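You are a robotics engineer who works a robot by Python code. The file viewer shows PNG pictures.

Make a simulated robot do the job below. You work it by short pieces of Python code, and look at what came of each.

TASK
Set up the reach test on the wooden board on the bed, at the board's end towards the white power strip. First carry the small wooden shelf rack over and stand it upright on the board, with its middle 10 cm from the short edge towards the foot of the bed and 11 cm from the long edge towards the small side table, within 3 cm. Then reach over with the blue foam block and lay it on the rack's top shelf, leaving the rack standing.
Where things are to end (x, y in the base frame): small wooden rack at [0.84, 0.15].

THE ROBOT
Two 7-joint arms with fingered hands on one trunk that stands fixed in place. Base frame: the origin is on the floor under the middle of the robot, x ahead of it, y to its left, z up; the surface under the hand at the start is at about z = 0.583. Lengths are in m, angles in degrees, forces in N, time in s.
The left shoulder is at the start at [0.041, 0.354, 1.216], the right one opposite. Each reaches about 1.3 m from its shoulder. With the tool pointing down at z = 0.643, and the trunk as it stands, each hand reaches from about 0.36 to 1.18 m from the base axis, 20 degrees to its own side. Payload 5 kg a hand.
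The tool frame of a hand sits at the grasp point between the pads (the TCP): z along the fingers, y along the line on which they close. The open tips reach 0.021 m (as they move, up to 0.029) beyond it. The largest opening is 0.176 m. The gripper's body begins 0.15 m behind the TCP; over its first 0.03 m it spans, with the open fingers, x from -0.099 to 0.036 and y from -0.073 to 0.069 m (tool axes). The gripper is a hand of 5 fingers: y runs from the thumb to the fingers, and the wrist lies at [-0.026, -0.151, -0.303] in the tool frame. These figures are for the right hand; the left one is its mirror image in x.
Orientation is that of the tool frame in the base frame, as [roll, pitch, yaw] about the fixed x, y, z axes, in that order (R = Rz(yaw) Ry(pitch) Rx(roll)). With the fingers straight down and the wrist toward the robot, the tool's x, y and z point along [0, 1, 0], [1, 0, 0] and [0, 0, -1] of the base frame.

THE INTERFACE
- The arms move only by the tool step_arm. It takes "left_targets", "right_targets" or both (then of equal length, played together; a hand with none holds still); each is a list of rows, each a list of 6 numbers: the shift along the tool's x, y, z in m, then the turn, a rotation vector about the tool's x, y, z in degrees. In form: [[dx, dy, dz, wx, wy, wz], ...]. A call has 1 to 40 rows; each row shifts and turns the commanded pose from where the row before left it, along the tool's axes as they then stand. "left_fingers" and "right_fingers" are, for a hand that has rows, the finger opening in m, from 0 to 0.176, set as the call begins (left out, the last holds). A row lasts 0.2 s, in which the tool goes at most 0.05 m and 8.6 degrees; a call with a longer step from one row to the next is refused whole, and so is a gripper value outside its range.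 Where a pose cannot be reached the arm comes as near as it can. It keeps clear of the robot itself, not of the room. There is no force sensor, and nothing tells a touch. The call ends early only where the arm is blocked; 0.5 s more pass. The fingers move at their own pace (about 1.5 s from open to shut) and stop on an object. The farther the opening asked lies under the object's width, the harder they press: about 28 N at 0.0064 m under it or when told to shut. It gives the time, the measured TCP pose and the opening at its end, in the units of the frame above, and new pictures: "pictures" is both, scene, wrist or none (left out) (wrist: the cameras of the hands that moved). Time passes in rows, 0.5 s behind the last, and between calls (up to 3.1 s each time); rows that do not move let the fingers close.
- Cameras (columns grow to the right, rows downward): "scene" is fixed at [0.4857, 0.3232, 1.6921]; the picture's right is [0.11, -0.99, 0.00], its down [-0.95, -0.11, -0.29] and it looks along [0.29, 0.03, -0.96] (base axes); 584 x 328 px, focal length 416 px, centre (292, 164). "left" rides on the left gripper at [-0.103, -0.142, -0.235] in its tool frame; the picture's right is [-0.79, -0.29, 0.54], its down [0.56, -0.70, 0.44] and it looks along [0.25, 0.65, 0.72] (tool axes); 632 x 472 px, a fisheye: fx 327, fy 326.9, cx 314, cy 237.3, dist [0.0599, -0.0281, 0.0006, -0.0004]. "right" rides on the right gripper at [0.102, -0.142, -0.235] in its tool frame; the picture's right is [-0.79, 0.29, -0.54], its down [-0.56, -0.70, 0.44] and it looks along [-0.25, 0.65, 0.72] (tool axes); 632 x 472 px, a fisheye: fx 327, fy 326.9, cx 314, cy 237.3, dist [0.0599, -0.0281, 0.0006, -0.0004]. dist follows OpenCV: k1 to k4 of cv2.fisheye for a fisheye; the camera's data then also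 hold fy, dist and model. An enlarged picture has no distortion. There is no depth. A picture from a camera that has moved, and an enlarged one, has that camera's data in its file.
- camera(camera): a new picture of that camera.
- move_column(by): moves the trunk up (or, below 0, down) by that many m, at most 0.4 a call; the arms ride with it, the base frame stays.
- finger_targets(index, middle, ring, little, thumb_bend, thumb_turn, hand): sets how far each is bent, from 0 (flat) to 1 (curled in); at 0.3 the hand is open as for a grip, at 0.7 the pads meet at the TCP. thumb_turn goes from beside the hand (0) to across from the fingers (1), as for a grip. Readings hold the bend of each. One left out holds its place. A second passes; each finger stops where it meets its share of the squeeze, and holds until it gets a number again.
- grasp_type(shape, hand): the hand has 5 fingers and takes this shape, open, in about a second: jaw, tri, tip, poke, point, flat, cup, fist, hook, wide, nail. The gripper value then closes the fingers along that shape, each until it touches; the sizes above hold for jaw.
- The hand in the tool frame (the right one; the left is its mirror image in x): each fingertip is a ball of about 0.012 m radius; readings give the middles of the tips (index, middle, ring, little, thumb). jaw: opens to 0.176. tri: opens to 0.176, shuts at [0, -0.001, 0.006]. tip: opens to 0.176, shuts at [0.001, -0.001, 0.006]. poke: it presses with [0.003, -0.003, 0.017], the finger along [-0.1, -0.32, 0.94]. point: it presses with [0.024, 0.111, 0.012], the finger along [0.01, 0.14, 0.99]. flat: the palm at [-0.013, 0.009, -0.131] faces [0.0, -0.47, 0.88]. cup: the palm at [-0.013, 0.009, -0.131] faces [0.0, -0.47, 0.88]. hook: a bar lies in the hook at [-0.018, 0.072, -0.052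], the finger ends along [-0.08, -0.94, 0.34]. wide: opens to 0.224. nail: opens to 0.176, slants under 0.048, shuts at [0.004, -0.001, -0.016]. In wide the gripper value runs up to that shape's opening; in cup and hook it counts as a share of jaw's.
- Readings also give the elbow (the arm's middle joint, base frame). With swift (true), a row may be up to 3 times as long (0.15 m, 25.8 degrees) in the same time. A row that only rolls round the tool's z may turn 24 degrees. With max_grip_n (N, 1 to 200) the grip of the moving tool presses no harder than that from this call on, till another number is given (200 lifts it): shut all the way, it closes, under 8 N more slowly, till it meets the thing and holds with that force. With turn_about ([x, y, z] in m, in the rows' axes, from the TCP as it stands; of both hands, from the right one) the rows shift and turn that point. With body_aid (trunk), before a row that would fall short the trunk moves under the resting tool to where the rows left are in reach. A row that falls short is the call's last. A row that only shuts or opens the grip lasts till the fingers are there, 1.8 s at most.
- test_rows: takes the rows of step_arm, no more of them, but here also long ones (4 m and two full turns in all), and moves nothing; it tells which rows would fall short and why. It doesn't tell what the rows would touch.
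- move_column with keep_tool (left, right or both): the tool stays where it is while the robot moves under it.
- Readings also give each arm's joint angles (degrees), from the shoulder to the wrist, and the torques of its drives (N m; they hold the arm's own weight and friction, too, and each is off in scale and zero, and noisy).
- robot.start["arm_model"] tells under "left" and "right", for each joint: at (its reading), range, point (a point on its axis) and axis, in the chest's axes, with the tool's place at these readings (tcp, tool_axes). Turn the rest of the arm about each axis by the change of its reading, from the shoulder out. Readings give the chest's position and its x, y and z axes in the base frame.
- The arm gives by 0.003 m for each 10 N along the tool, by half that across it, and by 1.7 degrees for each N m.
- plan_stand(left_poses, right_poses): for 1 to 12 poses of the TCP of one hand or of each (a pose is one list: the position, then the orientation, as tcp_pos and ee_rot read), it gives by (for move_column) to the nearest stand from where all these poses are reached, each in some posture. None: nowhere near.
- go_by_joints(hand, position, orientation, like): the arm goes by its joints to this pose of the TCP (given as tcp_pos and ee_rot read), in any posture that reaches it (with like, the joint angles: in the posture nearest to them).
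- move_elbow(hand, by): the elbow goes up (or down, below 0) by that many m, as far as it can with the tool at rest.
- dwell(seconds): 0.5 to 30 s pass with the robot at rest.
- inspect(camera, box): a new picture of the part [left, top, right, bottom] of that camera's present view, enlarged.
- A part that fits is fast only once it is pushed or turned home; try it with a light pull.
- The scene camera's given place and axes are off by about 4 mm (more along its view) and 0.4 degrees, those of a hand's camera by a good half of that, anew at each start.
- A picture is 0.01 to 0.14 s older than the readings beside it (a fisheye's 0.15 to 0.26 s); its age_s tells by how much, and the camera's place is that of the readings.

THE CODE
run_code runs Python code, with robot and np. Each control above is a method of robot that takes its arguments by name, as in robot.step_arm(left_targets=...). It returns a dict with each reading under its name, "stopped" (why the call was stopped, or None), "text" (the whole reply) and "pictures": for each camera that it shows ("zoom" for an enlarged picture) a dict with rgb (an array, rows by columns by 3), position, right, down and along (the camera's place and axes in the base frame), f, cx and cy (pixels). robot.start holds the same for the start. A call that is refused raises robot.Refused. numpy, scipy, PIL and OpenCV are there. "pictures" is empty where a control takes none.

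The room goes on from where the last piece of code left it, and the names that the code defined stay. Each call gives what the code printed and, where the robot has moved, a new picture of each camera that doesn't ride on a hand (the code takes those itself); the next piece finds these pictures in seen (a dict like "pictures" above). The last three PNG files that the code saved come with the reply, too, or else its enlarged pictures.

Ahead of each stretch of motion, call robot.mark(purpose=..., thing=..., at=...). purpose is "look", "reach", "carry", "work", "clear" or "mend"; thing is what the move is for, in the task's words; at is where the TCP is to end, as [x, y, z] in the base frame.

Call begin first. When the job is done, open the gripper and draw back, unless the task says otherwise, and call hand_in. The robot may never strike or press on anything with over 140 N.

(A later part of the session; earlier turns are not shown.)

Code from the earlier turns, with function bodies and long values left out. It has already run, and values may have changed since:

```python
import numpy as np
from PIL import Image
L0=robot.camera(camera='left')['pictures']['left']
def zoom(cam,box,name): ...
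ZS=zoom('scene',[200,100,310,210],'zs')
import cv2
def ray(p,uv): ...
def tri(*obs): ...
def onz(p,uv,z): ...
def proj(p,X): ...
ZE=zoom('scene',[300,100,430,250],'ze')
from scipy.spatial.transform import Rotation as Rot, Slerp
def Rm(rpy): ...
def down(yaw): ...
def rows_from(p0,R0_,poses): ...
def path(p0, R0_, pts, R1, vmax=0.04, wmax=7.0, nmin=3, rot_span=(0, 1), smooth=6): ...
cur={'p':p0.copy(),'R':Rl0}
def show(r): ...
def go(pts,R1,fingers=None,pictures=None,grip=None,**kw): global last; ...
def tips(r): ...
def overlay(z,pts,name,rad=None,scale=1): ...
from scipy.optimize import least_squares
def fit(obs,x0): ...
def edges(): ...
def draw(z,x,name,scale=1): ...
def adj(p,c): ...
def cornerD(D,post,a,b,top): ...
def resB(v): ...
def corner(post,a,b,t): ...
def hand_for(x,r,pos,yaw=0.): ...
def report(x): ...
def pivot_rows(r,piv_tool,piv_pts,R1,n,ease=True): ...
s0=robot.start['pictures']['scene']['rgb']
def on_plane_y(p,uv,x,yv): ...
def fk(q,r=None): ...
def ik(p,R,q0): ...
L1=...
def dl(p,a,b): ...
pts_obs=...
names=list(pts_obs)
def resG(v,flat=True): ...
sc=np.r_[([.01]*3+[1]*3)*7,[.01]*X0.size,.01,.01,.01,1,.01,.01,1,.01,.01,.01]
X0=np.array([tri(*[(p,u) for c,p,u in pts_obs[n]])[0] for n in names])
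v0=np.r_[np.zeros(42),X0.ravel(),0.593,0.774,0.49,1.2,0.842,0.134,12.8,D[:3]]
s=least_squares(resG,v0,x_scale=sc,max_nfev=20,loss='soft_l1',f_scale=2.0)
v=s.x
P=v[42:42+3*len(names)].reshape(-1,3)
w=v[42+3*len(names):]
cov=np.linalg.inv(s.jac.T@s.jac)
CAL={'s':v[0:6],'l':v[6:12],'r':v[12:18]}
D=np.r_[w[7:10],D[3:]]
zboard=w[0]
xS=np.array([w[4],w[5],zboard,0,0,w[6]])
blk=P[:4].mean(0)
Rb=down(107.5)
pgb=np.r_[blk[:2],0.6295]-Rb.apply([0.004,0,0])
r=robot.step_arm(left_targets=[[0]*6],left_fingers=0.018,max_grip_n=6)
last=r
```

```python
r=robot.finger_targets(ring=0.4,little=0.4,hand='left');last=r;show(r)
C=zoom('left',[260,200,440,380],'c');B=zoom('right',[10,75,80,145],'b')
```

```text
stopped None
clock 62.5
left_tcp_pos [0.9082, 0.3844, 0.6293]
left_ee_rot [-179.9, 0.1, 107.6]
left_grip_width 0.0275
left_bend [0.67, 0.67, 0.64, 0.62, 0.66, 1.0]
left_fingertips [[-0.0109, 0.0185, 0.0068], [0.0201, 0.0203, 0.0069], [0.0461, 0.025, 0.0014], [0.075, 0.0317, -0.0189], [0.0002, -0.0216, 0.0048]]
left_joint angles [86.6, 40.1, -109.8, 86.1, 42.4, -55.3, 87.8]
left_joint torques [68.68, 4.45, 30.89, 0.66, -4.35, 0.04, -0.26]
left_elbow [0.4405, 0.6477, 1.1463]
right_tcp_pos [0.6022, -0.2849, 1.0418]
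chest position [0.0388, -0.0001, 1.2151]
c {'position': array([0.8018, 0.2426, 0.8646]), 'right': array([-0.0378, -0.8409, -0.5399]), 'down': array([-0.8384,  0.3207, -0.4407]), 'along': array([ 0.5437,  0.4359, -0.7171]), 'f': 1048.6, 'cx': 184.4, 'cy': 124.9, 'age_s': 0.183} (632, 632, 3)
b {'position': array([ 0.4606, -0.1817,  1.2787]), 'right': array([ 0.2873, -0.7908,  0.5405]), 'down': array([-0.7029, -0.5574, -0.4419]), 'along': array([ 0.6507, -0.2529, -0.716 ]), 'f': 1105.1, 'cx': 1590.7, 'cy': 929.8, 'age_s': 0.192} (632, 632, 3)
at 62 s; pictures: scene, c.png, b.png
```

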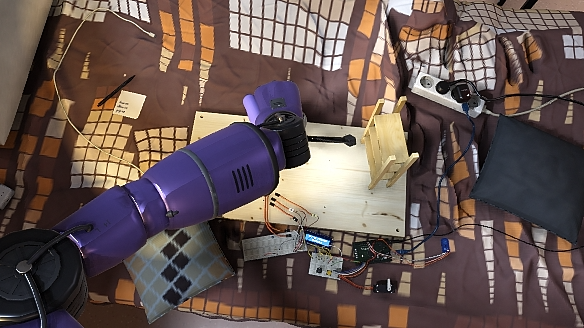

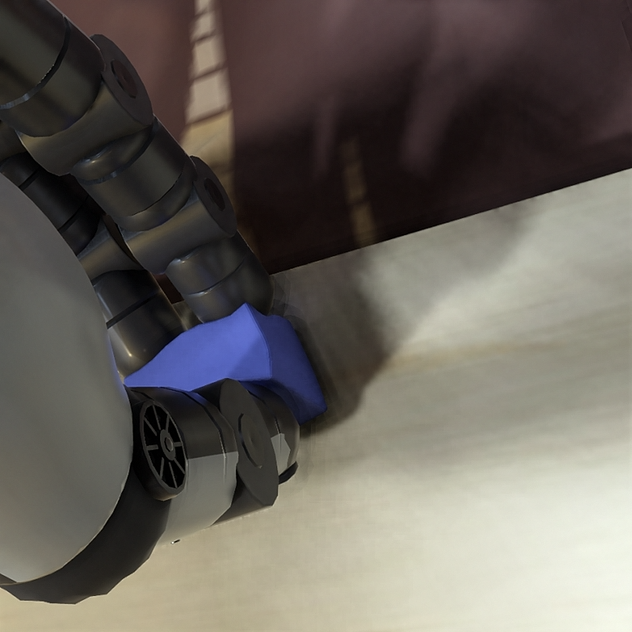

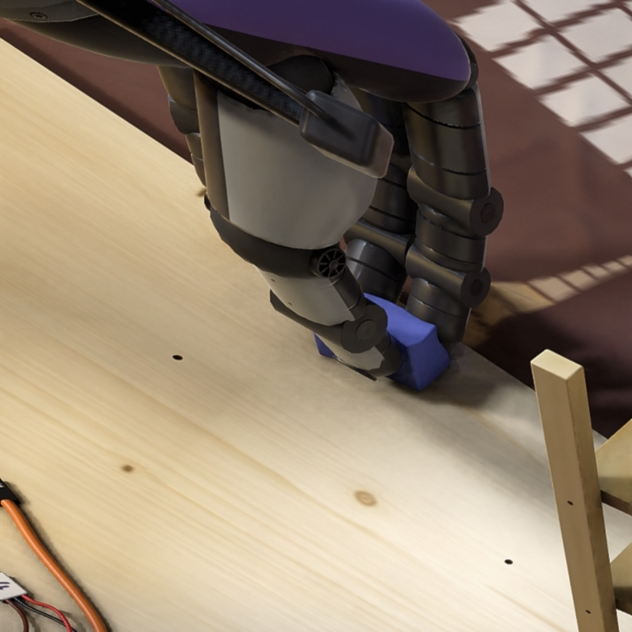

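```python
Rp=down(12.7)
pplace=np.r_[xS[:2],0.8275]-Rp.apply([0.008,-0.001,0]);hover=np.r_[pplace[:2],0.91]
cur['p']=np.array(last['left_tcp_pos']);cur['R']=Rm(last['left_ee_rot'])
pts=[[0.90,0.375,0.945],[hover[0]+0.005,hover[1]+0.02,0.945],hover]
kw=dict(vmax=0.035,wmax=7.5,rot_span=(0.1,0.92),smooth=11)
rows=path(cur['p'],cur['R'],pts,Rp,**kw)
p,R=cur['p'].copy(),cur['R']
for row in rows:
    p=p+R.apply(row[:3]);R=R*Rot.from_rotvec(row[3:],degrees=True)
    if p[1]<0.33: print(p,end=' ')
t=robot.test_rows(left_targets=rows+rows_from(hover,Rp,[(pplace,Rp)]));print(len(rows),t['text'])
if 'every row is in reach' in t['text']:
    robot.mark(purpose='carry',thing='blue foam block',at=[float(a) for a in pplace])
    r=go(pts,Rp,**kw)
    print('tips in rack',Rot.from_euler('z',xS[5],degrees=True).inv().apply(tips(last)-xS[:3]))
    L1=robot.camera(camera='left')['pictures']['left'];Image.fromarray(L1['rgb']).save('l.png')
    A=zoom('scene',[330,65,460,195],'a');B=zoom('right',[30,40,170,200],'b')
```

```text
[0.8868 0.3272 0.9331] [0.8778 0.2955 0.943 ] [0.8684 0.2623 0.945 ] [0.8591 0.2291 0.945 ] [0.8499 0.196  0.945 ] [0.8419 0.1675 0.9447] [0.8366 0.1479 0.9349] [0.8343 0.139  0.9213] [0.8331 0.1341 0.9128] [0.8327 0.1325 0.91  ] 21 every row is in reach
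left fingertips at the last pose, as now bent (base frame): [[0.824, 0.112, 0.82], [0.855, 0.118, 0.82], [0.881, 0.119, 0.826], [0.911, 0.118, 0.846], [0.826, 0.154, 0.822]]
21 rows
stopped None
clock 67.2
left_tcp_pos [0.8296, 0.1333, 0.9085]
left_ee_rot [-179.8, 0.0, 12.5]
left_grip_width 0.0274
left_bend [0.67, 0.67, 0.42, 0.43, 0.66, 1.0]
left_fingertips [[-0.0109, 0.0185, 0.0068], [0.0201, 0.0203, 0.0069], [0.0481, 0.0748, 0.0007], [0.0734, 0.0779, -0.0234], [0.0002, -0.0216, 0.0048]]
left_joint angles [98.9, 34.5, -93.9, 83.4, 112.9, -56.5, -35.2]
left_joint torques [70.5, 1.31, 37.06, 0.53, 2.37, 4.22, -0.26]
left_elbow [0.4725, 0.6059, 1.2321]
right_tcp_pos [0.6021, -0.2848, 1.0417]
chest position [0.0394, 0.0001, 1.2071]
tips in rack [[-0.0218 -0.018   0.3036]
 [ 0.0092 -0.0199  0.3034]
 [ 0.0371 -0.0745  0.3095]
 [ 0.0624 -0.0777  0.3335]
 [-0.0106  0.0221  0.3057]]
a {'position': array([0.4857, 0.3232, 1.6921]), 'right': array([ 0.1113, -0.9938,  0.    ]), 'down': array([-0.9502, -0.1065, -0.2931]), 'along': array([ 0.2912,  0.0326, -0.9561]), 'f': 1048.5, 'cx': 32.1, 'cy': 249.8, 'age_s': 0.046} (328, 584, 3)
b {'position': array([ 0.4604, -0.1818,  1.279 ]), 'right': array([ 0.2872, -0.7909,  0.5405]), 'down': array([-0.703 , -0.5573, -0.4419]), 'along': array([ 0.6507, -0.253 , -0.716 ]), 'f': 715.1, 'cx': 966.1, 'cy': 694.8, 'age_s': 0.194} (632, 632, 3)
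at 67 s; pictures: scene, l.png, a.png, b.png
```

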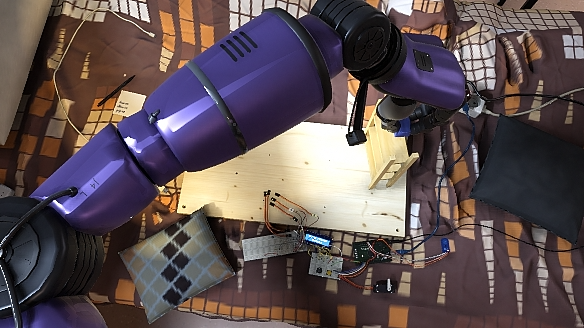

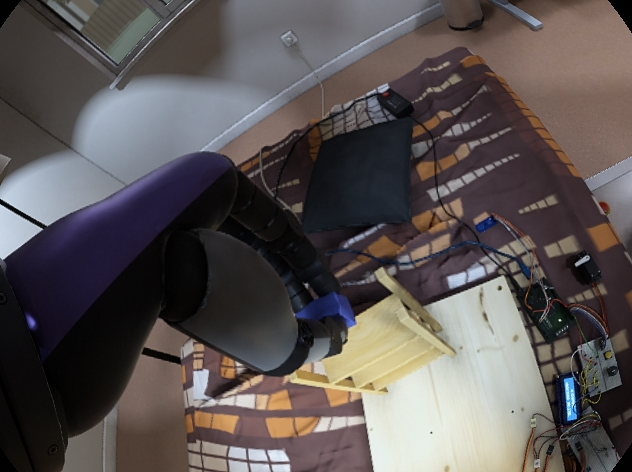

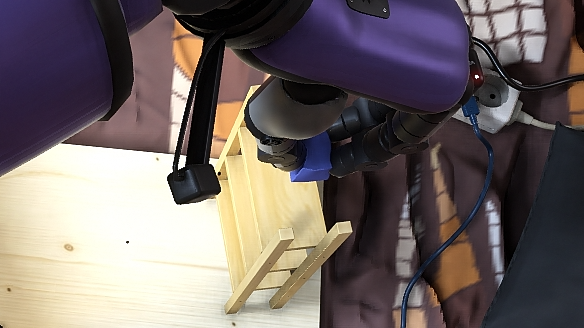

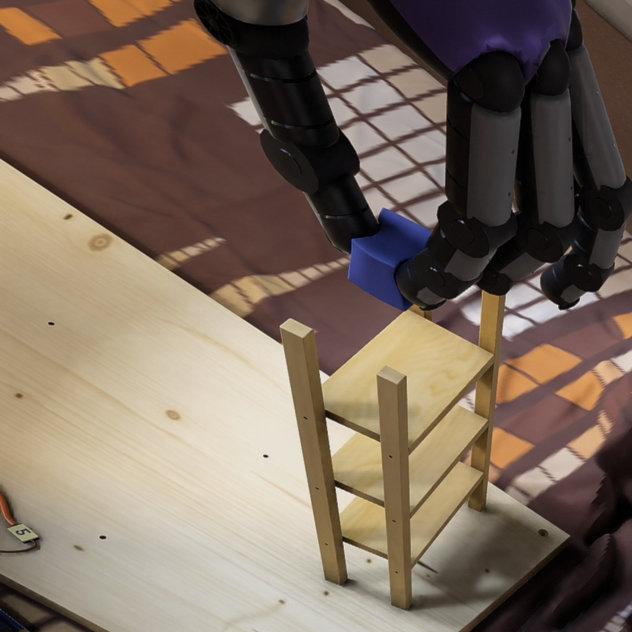

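```python
C=zoom('left',[280,245,470,415],'c0');Ca=adj(C,CAL['l'])
draw(Ca,xS,'c.png');draw(adj(B,CAL['r']),xS,'b.png');Image.fromarray(C['rgb']).save('c0.png')
Aa=adj(A,CAL['s']);Ba=adj(B,CAL['r'])
Rs=Rot.from_euler('z',xS[5],degrees=True)
```

```text
c0 {'position': array([0.6985, 0.2483, 1.143 ]), 'right': array([-0.8336,  0.1113, -0.5411]), 'down': array([ 0.3937,  0.8067, -0.4406]), 'along': array([ 0.3875, -0.5803, -0.7162]), 'f': 933.1, 'cx': 106.2, 'cy': 5.2, 'age_s': 0.185} (632, 632, 3)
at 67 s; pictures: c.png, b.png, c0.png
```

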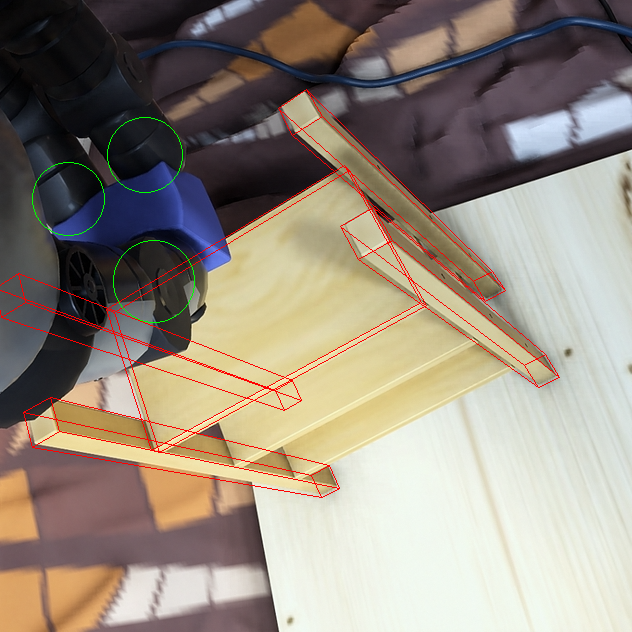

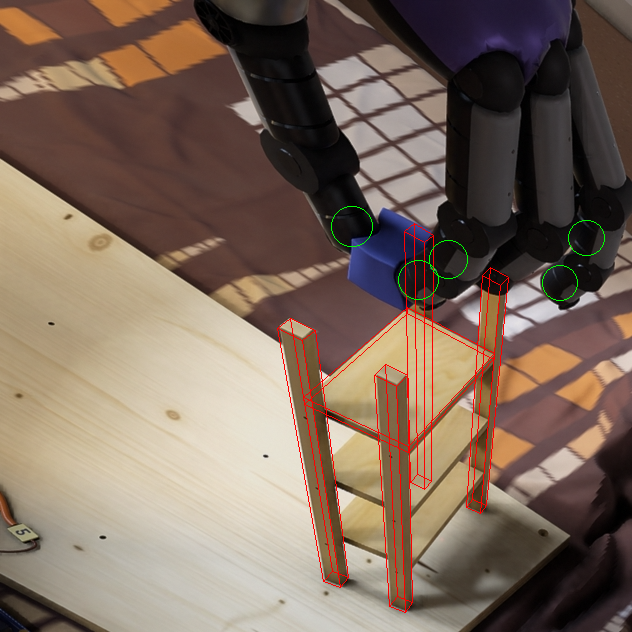

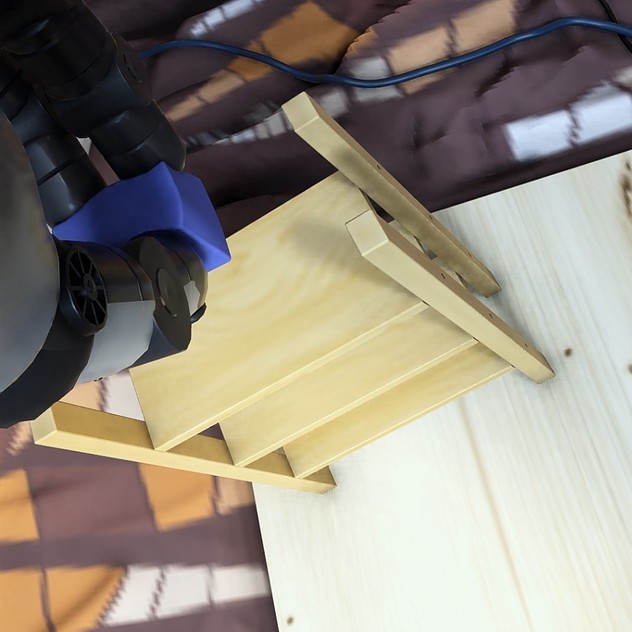

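```python
cur['p']=np.array(last['left_tcp_pos']);cur['R']=Rm(last['left_ee_rot'])
r=go([np.r_[pplace[:2],0.830]],Rp,vmax=0.016)
print('tips in rack',Rs.inv().apply(tips(last)-xS[:3]))
C=zoom('left',[270,215,440,385],'c');B=zoom('right',[85,85,165,165],'b');A=zoom('scene',[345,85,445,195],'a')
```

```text
7 rows
stopped None
clock 69.2
left_tcp_pos [0.8344, 0.1317, 0.8309]
left_ee_rot [-179.8, -0.1, 12.5]
left_grip_width 0.0274
left_bend [0.67, 0.67, 0.4, 0.43, 0.66, 1.0]
left_fingertips [[-0.0109, 0.0185, 0.0068], [0.0201, 0.0203, 0.0069], [0.0486, 0.0792, 0.0002], [0.0745, 0.0758, -0.0214], [0.0002, -0.0216, 0.0048]]
left_joint angles [93.9, 33.9, -94.9, 82.1, 110.6, -52.5, -37.5]
left_joint torques [71.61, 2.41, 36.76, 2.06, 2.24, 4.21, -0.25]
left_elbow [0.4774, 0.6019, 1.193]
right_tcp_pos [0.6022, -0.285, 1.0419]
chest position [0.0411, -0.0003, 1.2053]
tips in rack [[-0.0174 -0.0206  0.2259]
 [ 0.0136 -0.0225  0.2259]
 [ 0.0419 -0.0815  0.2324]
 [ 0.0678 -0.0782  0.2541]
 [-0.0062  0.0195  0.2281]]
c {'position': array([0.7022, 0.2474, 1.0653]), 'right': array([-0.8343,  0.1115, -0.54  ]), 'down': array([ 0.3927,  0.8076, -0.4399]), 'along': array([ 0.3871, -0.5791, -0.7176]), 'f': 1101.7, 'cx': 158.8, 'cy': 78.1, 'age_s': 0.19} (632, 632, 3)
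b {'position': array([ 0.4607, -0.1819,  1.2788]), 'right': array([ 0.2871, -0.7909,  0.5404]), 'down': array([-0.703 , -0.5572, -0.442 ]), 'along': array([ 0.6508, -0.253 , -0.7159]), 'f': 1587.6, 'cx': 1412.1, 'cy': 975.1, 'age_s': 0.199} (632, 632, 3)
a {'position': array([0.4857, 0.3232, 1.6921]), 'right': array([ 0.1113, -0.9938,  0.    ]), 'down': array([-0.9502, -0.1065, -0.2931]), 'along': array([ 0.2912,  0.0326, -0.9561]), 'f': 1239.1, 'cx': -15.1, 'cy': 235.6, 'age_s': 0.018} (328, 584, 3)
at 69 s; pictures: scene, c.png, b.png, a.png
```

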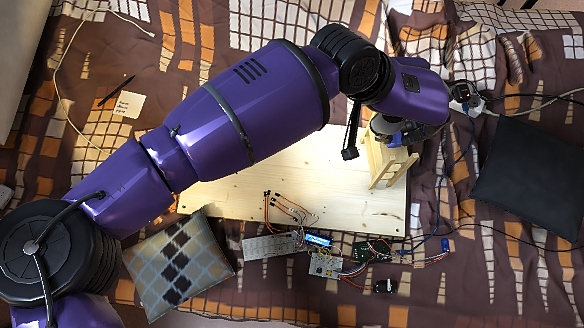

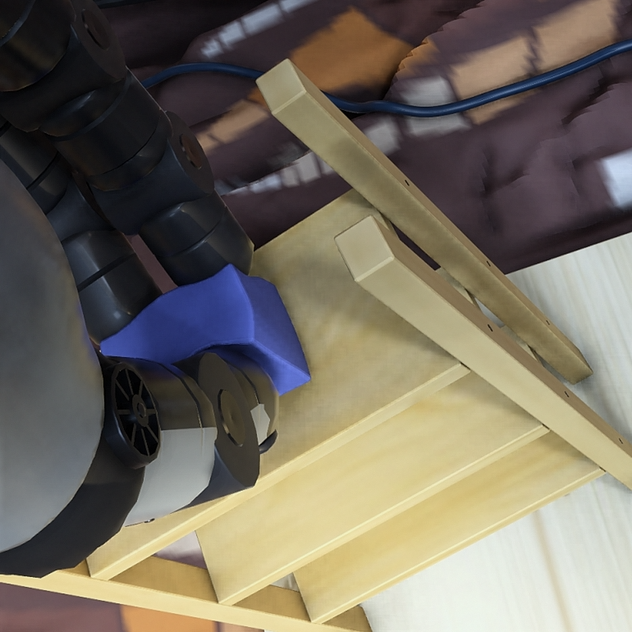

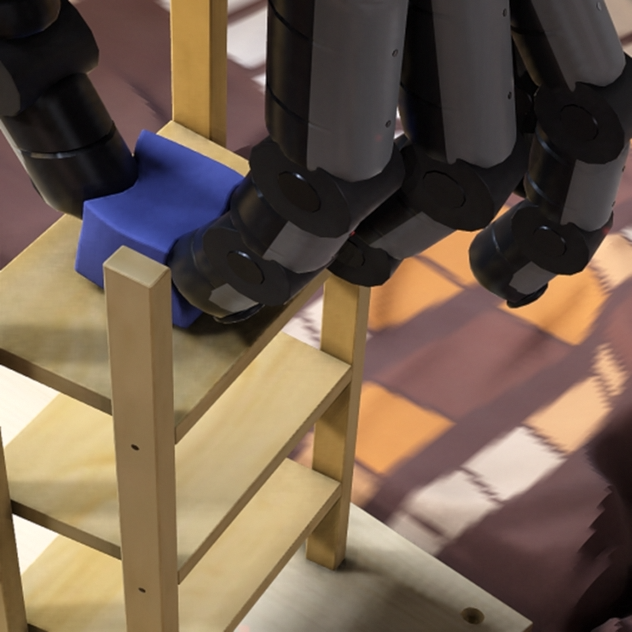

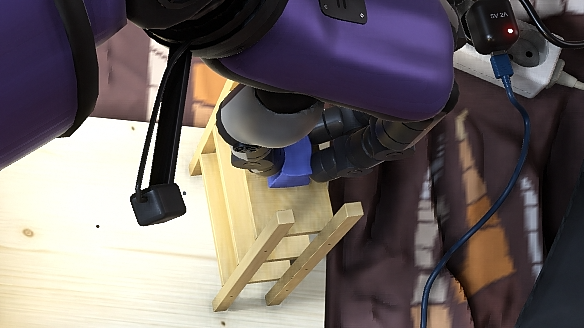

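```python
Ca=adj(C,CAL['l']);Ba=adj(B,CAL['r']);Aa=adj(A,CAL['s'])
X,e=tri((Ca,(311,380)),(Ba,(75,268)),(Aa,(268,187)));Y,e2=tri((Ca,(466,366)),(Ba,(0,348)))
Z_,e3=tri((Ca,(354,188)),(Ba,(175,430)))
print('block bottom corner',Rs.inv().apply(X-xS[:3]),e,'shelf',Rs.inv().apply(Z_-xS[:3]),e3)
gap=X[2]-(zboard+0.198);print(gap)
if gap<0.005:
    robot.mark(purpose='clear',thing='blue foam block',at=[0.834,0.132,0.93])
    r=robot.finger_targets(index=0.5,middle=0.5,thumb_bend=0.5,hand='left');last=r;show(r)
    C=zoom('left',[270,215,440,385],'c');B=zoom('right',[85,85,165,165],'b')
```

```text
block bottom corner [-0.0234  0.0157  0.2024] [0.0015, 0.0013, 0.0002] shelf [-0.0579 -0.0298  0.1957] [0.0002, 0.0002]
0.004352888991543624
stopped None
clock 70.5
left_tcp_pos [0.8346, 0.1319, 0.831]
left_ee_rot [-179.9, -0.1, 12.5]
left_grip_width 0.0518
left_bend [0.63, 0.63, 0.4, 0.43, 0.6, 1.0]
left_fingertips [[-0.0094, 0.0274, 0.0074], [0.019, 0.0275, 0.0064], [0.0486, 0.0792, 0.0002], [0.0732, 0.0751, -0.0219], [0.0016, -0.0389, 0.0058]]
left_joint angles [93.9, 33.9, -94.9, 82.1, 110.7, -52.5, -37.6]
left_joint torques [71.35, 1.52, 36.92, 2.01, 2.26, 4.08, -0.29]
left_elbow [0.4774, 0.6019, 1.193]
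right_tcp_pos [0.6022, -0.2849, 1.0418]
chest position [0.0412, -0.0003, 1.2052]
c {'position': array([0.7024, 0.2476, 1.0653]), 'right': array([-0.8341,  0.1112, -0.5404]), 'down': array([ 0.3928,  0.8073, -0.4402]), 'along': array([ 0.3873, -0.5795, -0.7171]), 'f': 1101.7, 'cx': 158.8, 'cy': 78.1, 'age_s': 0.16} (632, 632, 3)
b {'position': array([ 0.4607, -0.1817,  1.2787]), 'right': array([ 0.2873, -0.7909,  0.5405]), 'down': array([-0.703 , -0.5573, -0.4419]), 'along': array([ 0.6507, -0.2529, -0.716 ]), 'f': 1587.6, 'cx': 1412.1, 'cy': 975.1, 'age_s': 0.203} (632, 632, 3)
at 70 s; pictures: scene, c.png, b.png
```

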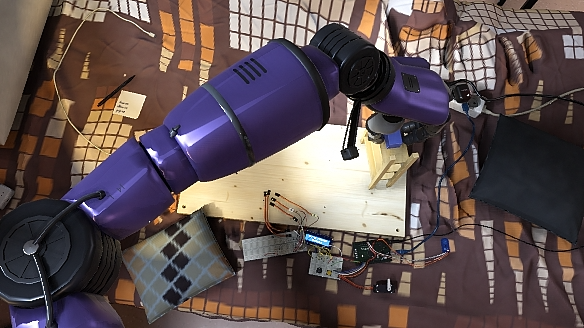

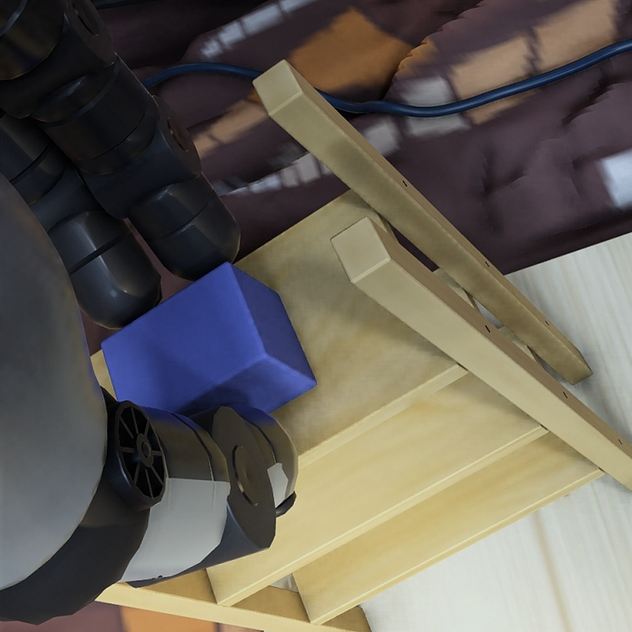

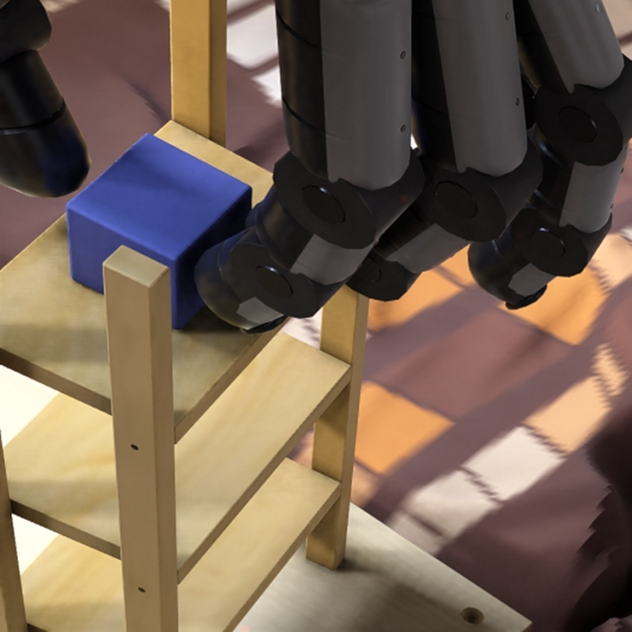

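```python
cur['p']=np.array(last['left_tcp_pos']);cur['R']=Rm(last['left_ee_rot'])
up=cur['p']+cur['R'].apply([0,0.004,0])+[0,0,0.10]
rows=[[0.]*6]*3+path(cur['p'],cur['R'],[up],cur['R'],vmax=0.022)
r=robot.step_arm(left_targets=rows);last=r;show(r);cur['p']=up
C=zoom('left',[280,245,470,415],'c');B=zoom('right',[85,85,165,165],'b')
```

```text
stopped None
clock 73.7
left_tcp_pos [0.8349, 0.1285, 0.9303]
left_ee_rot [-179.9, -0.1, 12.5]
left_grip_width 0.091
left_bend [0.54, 0.52, 0.4, 0.43, 0.5, 1.0]
left_fingertips [[-0.0103, 0.0483, 0.0071], [0.0186, 0.0519, 0.0077], [0.0486, 0.0792, 0.0002], [0.0741, 0.0782, -0.0228], [0.005, -0.0572, 0.0048]]
left_joint angles [100.3, 33.7, -93.3, 82.2, 113.7, -58.0, -34.9]
left_joint torques [71.69, 1.32, 36.56, -0.6, 2.2, 4.27, -0.24]
left_elbow [0.4774, 0.6007, 1.2418]
right_tcp_pos [0.6021, -0.2849, 1.0418]
chest position [0.041, -0.0003, 1.2056]
c {'position': array([0.704 , 0.2434, 1.1655]), 'right': array([-0.8338,  0.1115, -0.5407]), 'down': array([ 0.3929,  0.8078, -0.4394]), 'along': array([ 0.3878, -0.5788, -0.7174]), 'f': 933.1, 'cx': 106.2, 'cy': 5.2, 'age_s': 0.186} (632, 632, 3)
b {'position': array([ 0.4606, -0.1818,  1.2787]), 'right': array([ 0.2873, -0.7909,  0.5405]), 'down': array([-0.703 , -0.5573, -0.4419]), 'along': array([ 0.6507, -0.253 , -0.716 ]), 'f': 1587.6, 'cx': 1412.1, 'cy': 975.1, 'age_s': 0.195} (632, 632, 3)
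at 74 s; pictures: scene, c.png, b.png
```

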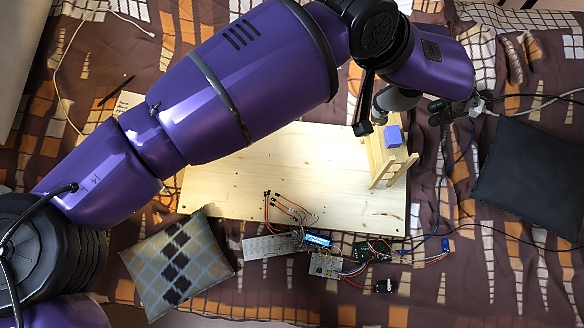

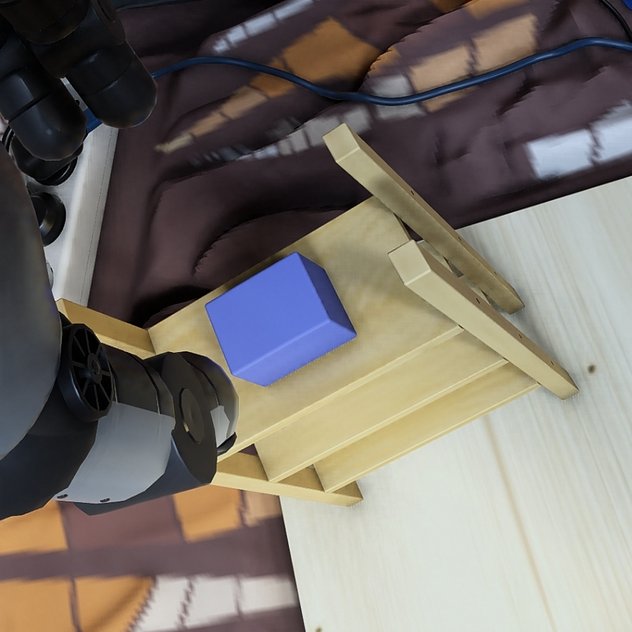

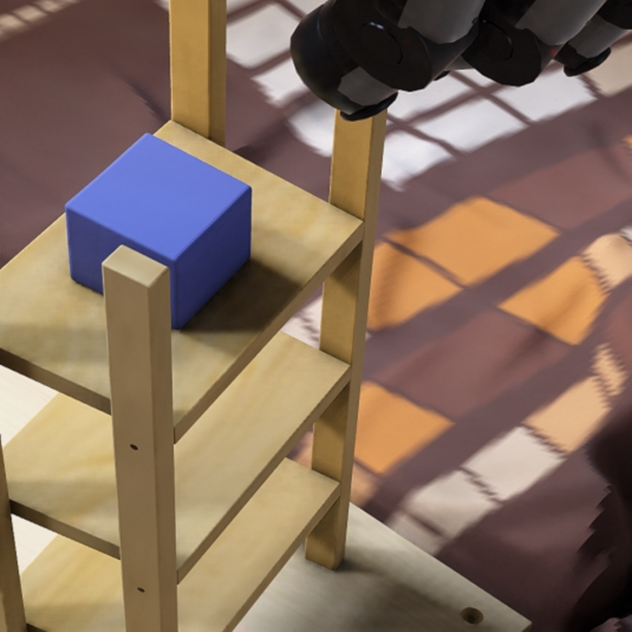

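```python
end=[0.66,0.68,1.03];Re=down(75);pts=[[0.82,0.19,1.0],end];kw=dict(vmax=0.045,wmax=7.5,rot_span=(0.1,1))
t=robot.test_rows(left_targets=path(cur['p'],cur['R'],pts,Re,**kw));print(t['text'])
if 'every row is in reach' in t['text']:
    robot.mark(purpose='clear',thing='blue foam block',at=end)
    r=go(pts,Re,fingers=0.176,**kw)
S2=robot.camera(camera='scene')['pictures']['scene']
im=np.vstack([cv2.resize(s0[40:328,90:584],None,fx=2,fy=2,interpolation=cv2.INTER_CUBIC),cv2.resize(S2['rgb'][40:328,90:584],None,fx=2,fy=2,interpolation=cv2.INTER_CUBIC)])
Image.fromarray(im).save('cmp.png')
A=zoom('scene',[330,65,500,200],'a0');draw(adj(A,CAL['s']),xS,'a.png',2)
B=zoom('right',[30,70,250,240],'b')
import os;os.utime('cmp.png')
```

```text
every row is in reach
left fingertips at the last pose, as now bent (base frame): [[0.701, 0.658, 1.021], [0.712, 0.685, 1.021], [0.746, 0.706, 1.028], [0.751, 0.732, 1.051], [0.603, 0.7, 1.023]]
18 rows
stopped stopped in row 13 (left hand): the arm was blocked; the commanded pose is now the measured one
clock 77.5
left_tcp_pos [0.7354, 0.4722, 1.0204]
left_ee_rot [179.0, 0.0, 51.4]
left_grip_width 0.1723
left_bend [0.3, 0.3, 0.3, 0.3, 0.25, 0.97]
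left_fingertips [[-0.0091, 0.0984, 0.0064], [0.0187, 0.0998, 0.0071], [0.0483, 0.1012, -0.0007], [0.0754, 0.0976, -0.0324], [0.0002, -0.1022, 0.0036]]
left_joint angles [110.6, 73.1, -95.2, 107.5, 99.9, -59.4, -4.6]
left_joint torques [49.02, -7.54, 36.27, -2.19, 0.2, 5.45, -0.28]
left_elbow [0.2153, 0.8237, 1.2622]
right_tcp_pos [0.6023, -0.2856, 1.0429]
chest position [0.0392, 0.0003, 1.2151]
a0 {'position': array([0.4857, 0.3232, 1.6921]), 'right': array([ 0.1113, -0.9938,  0.    ]), 'down': array([-0.9502, -0.1065, -0.2931]), 'along': array([ 0.2912,  0.0326, -0.9561]), 'f': 1009.6, 'cx': -6.8, 'cy': 240.5, 'age_s': 0.046} (328, 584, 3)
b {'position': array([ 0.4597, -0.1828,  1.2785]), 'right': array([ 0.2869, -0.7908,  0.5406]), 'down': array([-0.7024, -0.5575, -0.4425]), 'along': array([ 0.6513, -0.2528, -0.7154]), 'f': 586.2, 'cx': 747.8, 'cy': 533.1, 'age_s': 0.195} (632, 632, 3)
at 77 s; pictures: scene, a.png, b.png, cmp.png
```

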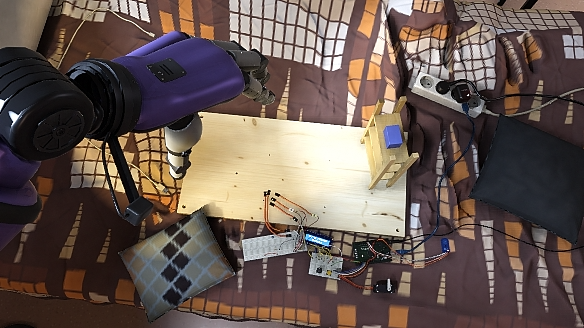

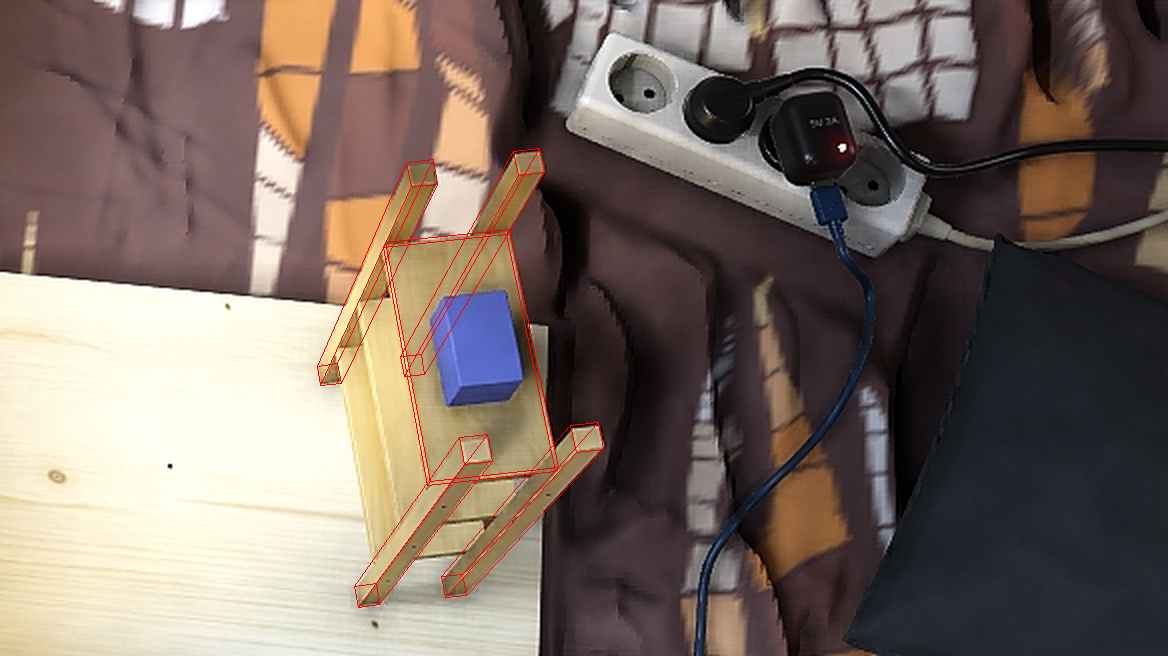

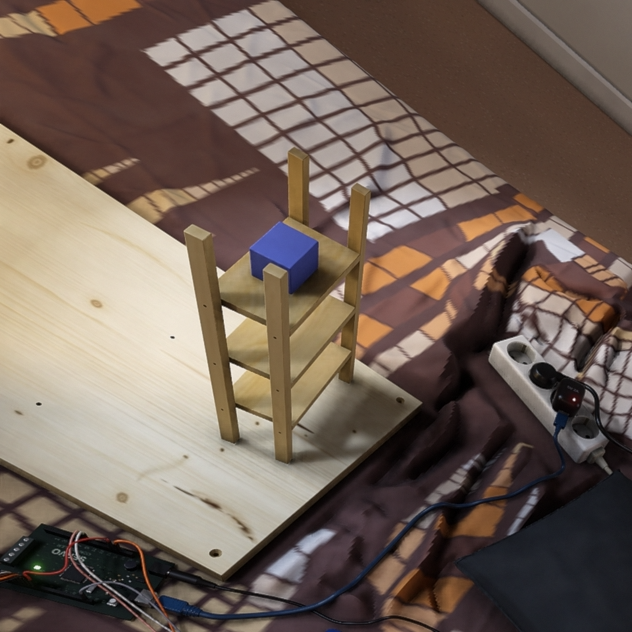

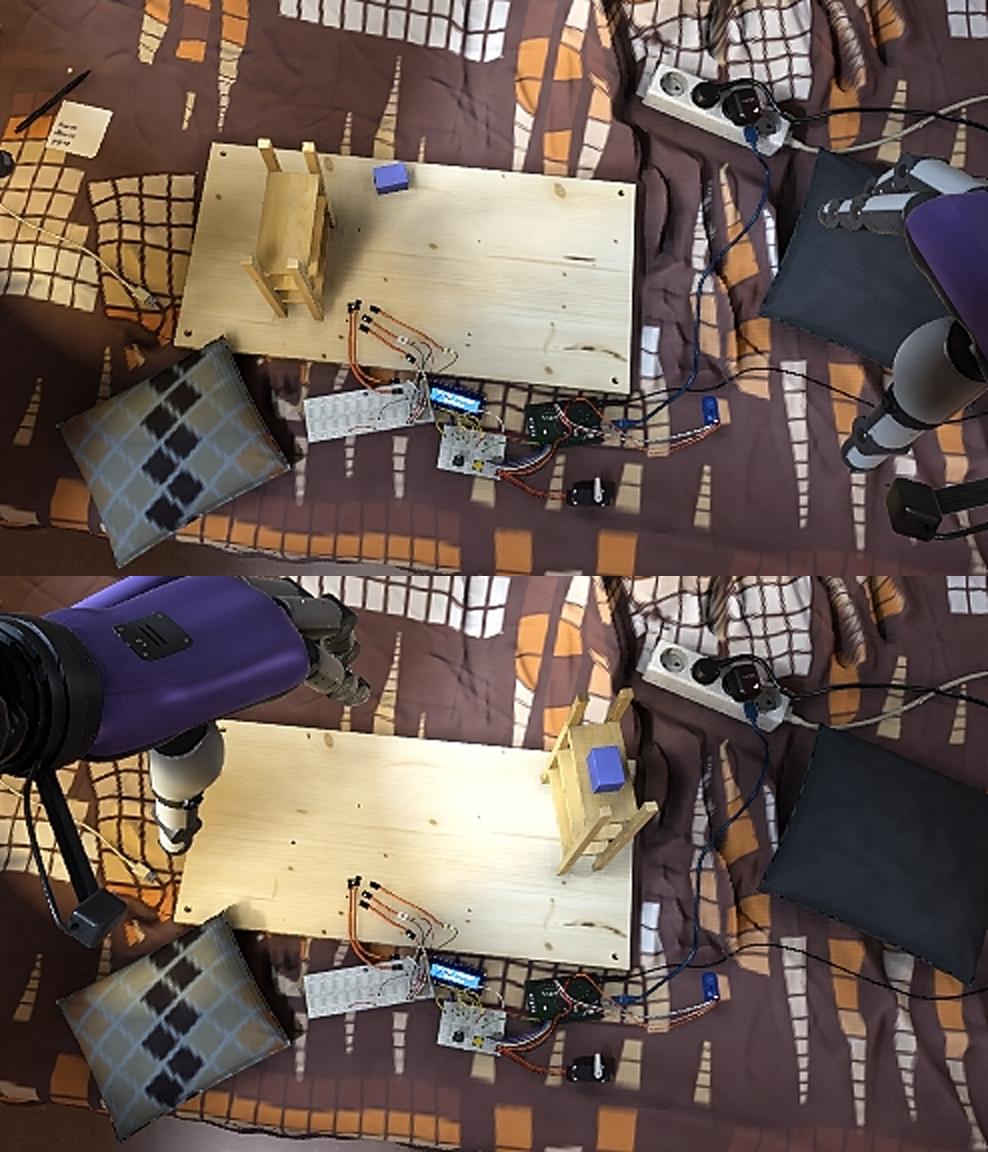

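```python
L2=robot.camera(camera='left')['pictures']['left'];Image.fromarray(L2['rgb']).save('l.png')
R2=robot.camera(camera='right')['pictures']['right'];Image.fromarray(R2['rgb']).save('r.png')
print(last['text'])
# where the elbow and wrist would show in the pictures at hand
for nm,p in (('L0',L0),('L1',L1),('L2',L2),('S',S2)):
    print(nm,[proj(p,X).round() for X in ([0.2,0.92,1.26],[0.4,0.8,1.3])])
cf=onz(adj(ZE,CAL['s']),(385,69.5),zboard);cnr=onz(adj(ZE,CAL['s']),(378.5,299),zboard);cl=onz(adj(ZS,CAL['s']),(116,34),zboard)
print('rack',xS,'from short edge',dl(xS[:3],cf,cnr),'from long edge',dl(xS[:3],cf,cl))
Z=zoom('scene',[0,0,200,328],'a')
```

```text
clock: 77.5
left_tcp_pos: [0.7354, 0.4722, 1.0204]
left_ee_rot: [179.0, 0.0, 51.4]
left_grip_width: 0.1723
left_shape: jaw
left_bend: [0.3, 0.3, 0.3, 0.3, 0.25, 0.97]
left_fingertips: [[-0.0091, 0.0984, 0.0064], [0.0187, 0.0998, 0.0071], [0.0483, 0.1012, -0.0007], [0.0754, 0.0976, -0.0324], [0.0002, -0.1022, 0.0036]]
left_joint angles: [110.6, 73.1, -95.2, 107.5, 99.9, -59.4, -4.6]
left_joint torques: [49.02, -7.54, 36.27, -2.19, 0.2, 5.45, -0.28]
left_elbow: [0.2153, 0.8237, 1.2622]
right_tcp_pos: [0.6023, -0.2856, 1.0429]
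right_ee_rot: [-180.0, 0.1, 89.9]
right_grip_width: 0.1759
right_shape: jaw
right_bend: [0.3, 0.3, 0.3, 0.3, 0.3, 0.97]
right_fingertips: [[0.0107, 0.1, 0.0057], [-0.019, 0.1003, 0.0071], [-0.0481, 0.1004, 0.0005], [-0.0749, 0.0975, -0.0321], [0.0, -0.1013, 0.0044]]
right_joint angles: [98.0, 56.4, -71.9, 137.6, 69.0, -95.7, 77.0]
right_joint torques: [48.38, -0.55, 35.62, -7.31, -4.81, 0.18, -0.04]
right_elbow: [0.343, -0.7482, 1.2416]
left joints allow a turn about the tool's z of: [160.0, -180.0]
trunk travel left (down, up): [-0.374, 0.427]
chest position: [0.0392, 0.0003, 1.2151]
chest axes: [[0.9951, -0.001, -0.0986], [0.001, 1.0, -0.0001], [0.0986, 0.0, 0.9951]]
stopped in row 13 (left hand): the arm was blocked; the commanded pose is now the measured one
L0 [array([108., 706.]), array([-53., 600.])]
L1 [array([228., 178.]), array([ 56., -59.])]
L2 [array([355., 560.]), array([248., 583.])]
S [array([-451.,  562.]), array([-258.,  330.])]
rack [ 0.8403  0.1352  0.5981  0.      0.     12.6568] from short edge 0.08559704566628158 from long edge 0.10230247292709026
a {'position': array([0.4857, 0.3232, 1.6921]), 'right': array([ 0.1113, -0.9938,  0.    ]), 'down': array([-0.9502, -0.1065, -0.2931]), 'along': array([ 0.2912,  0.0326, -0.9561]), 'f': 415.6, 'cx': 292.0, 'cy': 164.0, 'age_s': 0.046} (328, 584, 3)
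at 77 s; pictures: l.png, r.png, a.png
```

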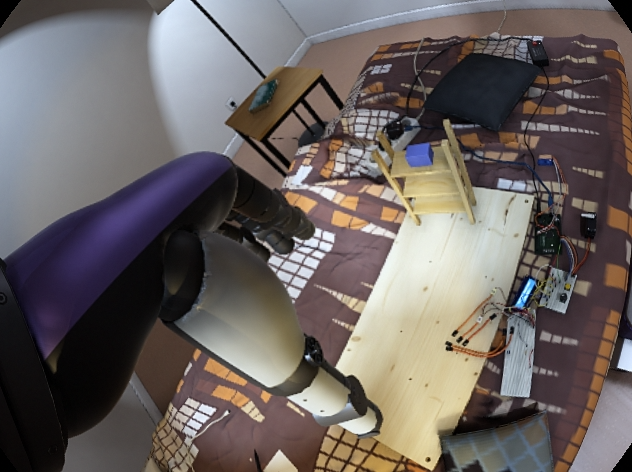

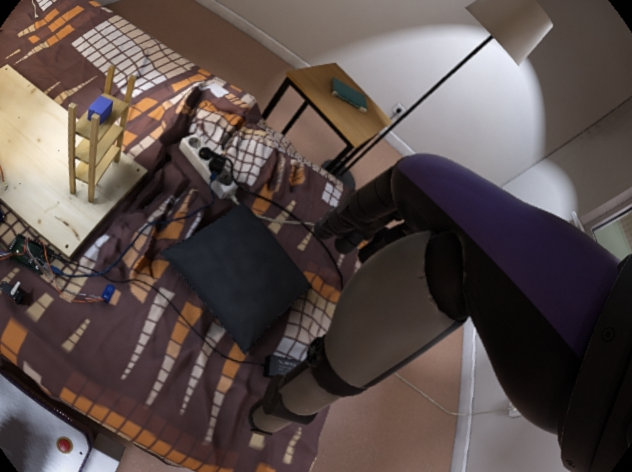

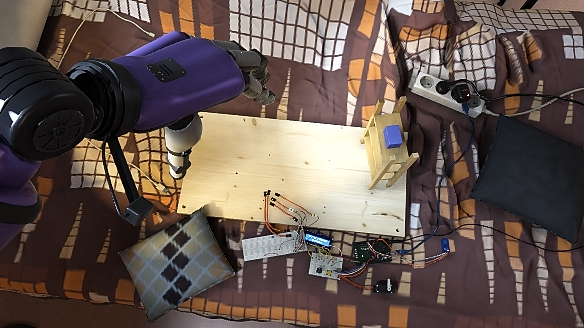

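Request:
hand_in()

```text
Handed in.
```

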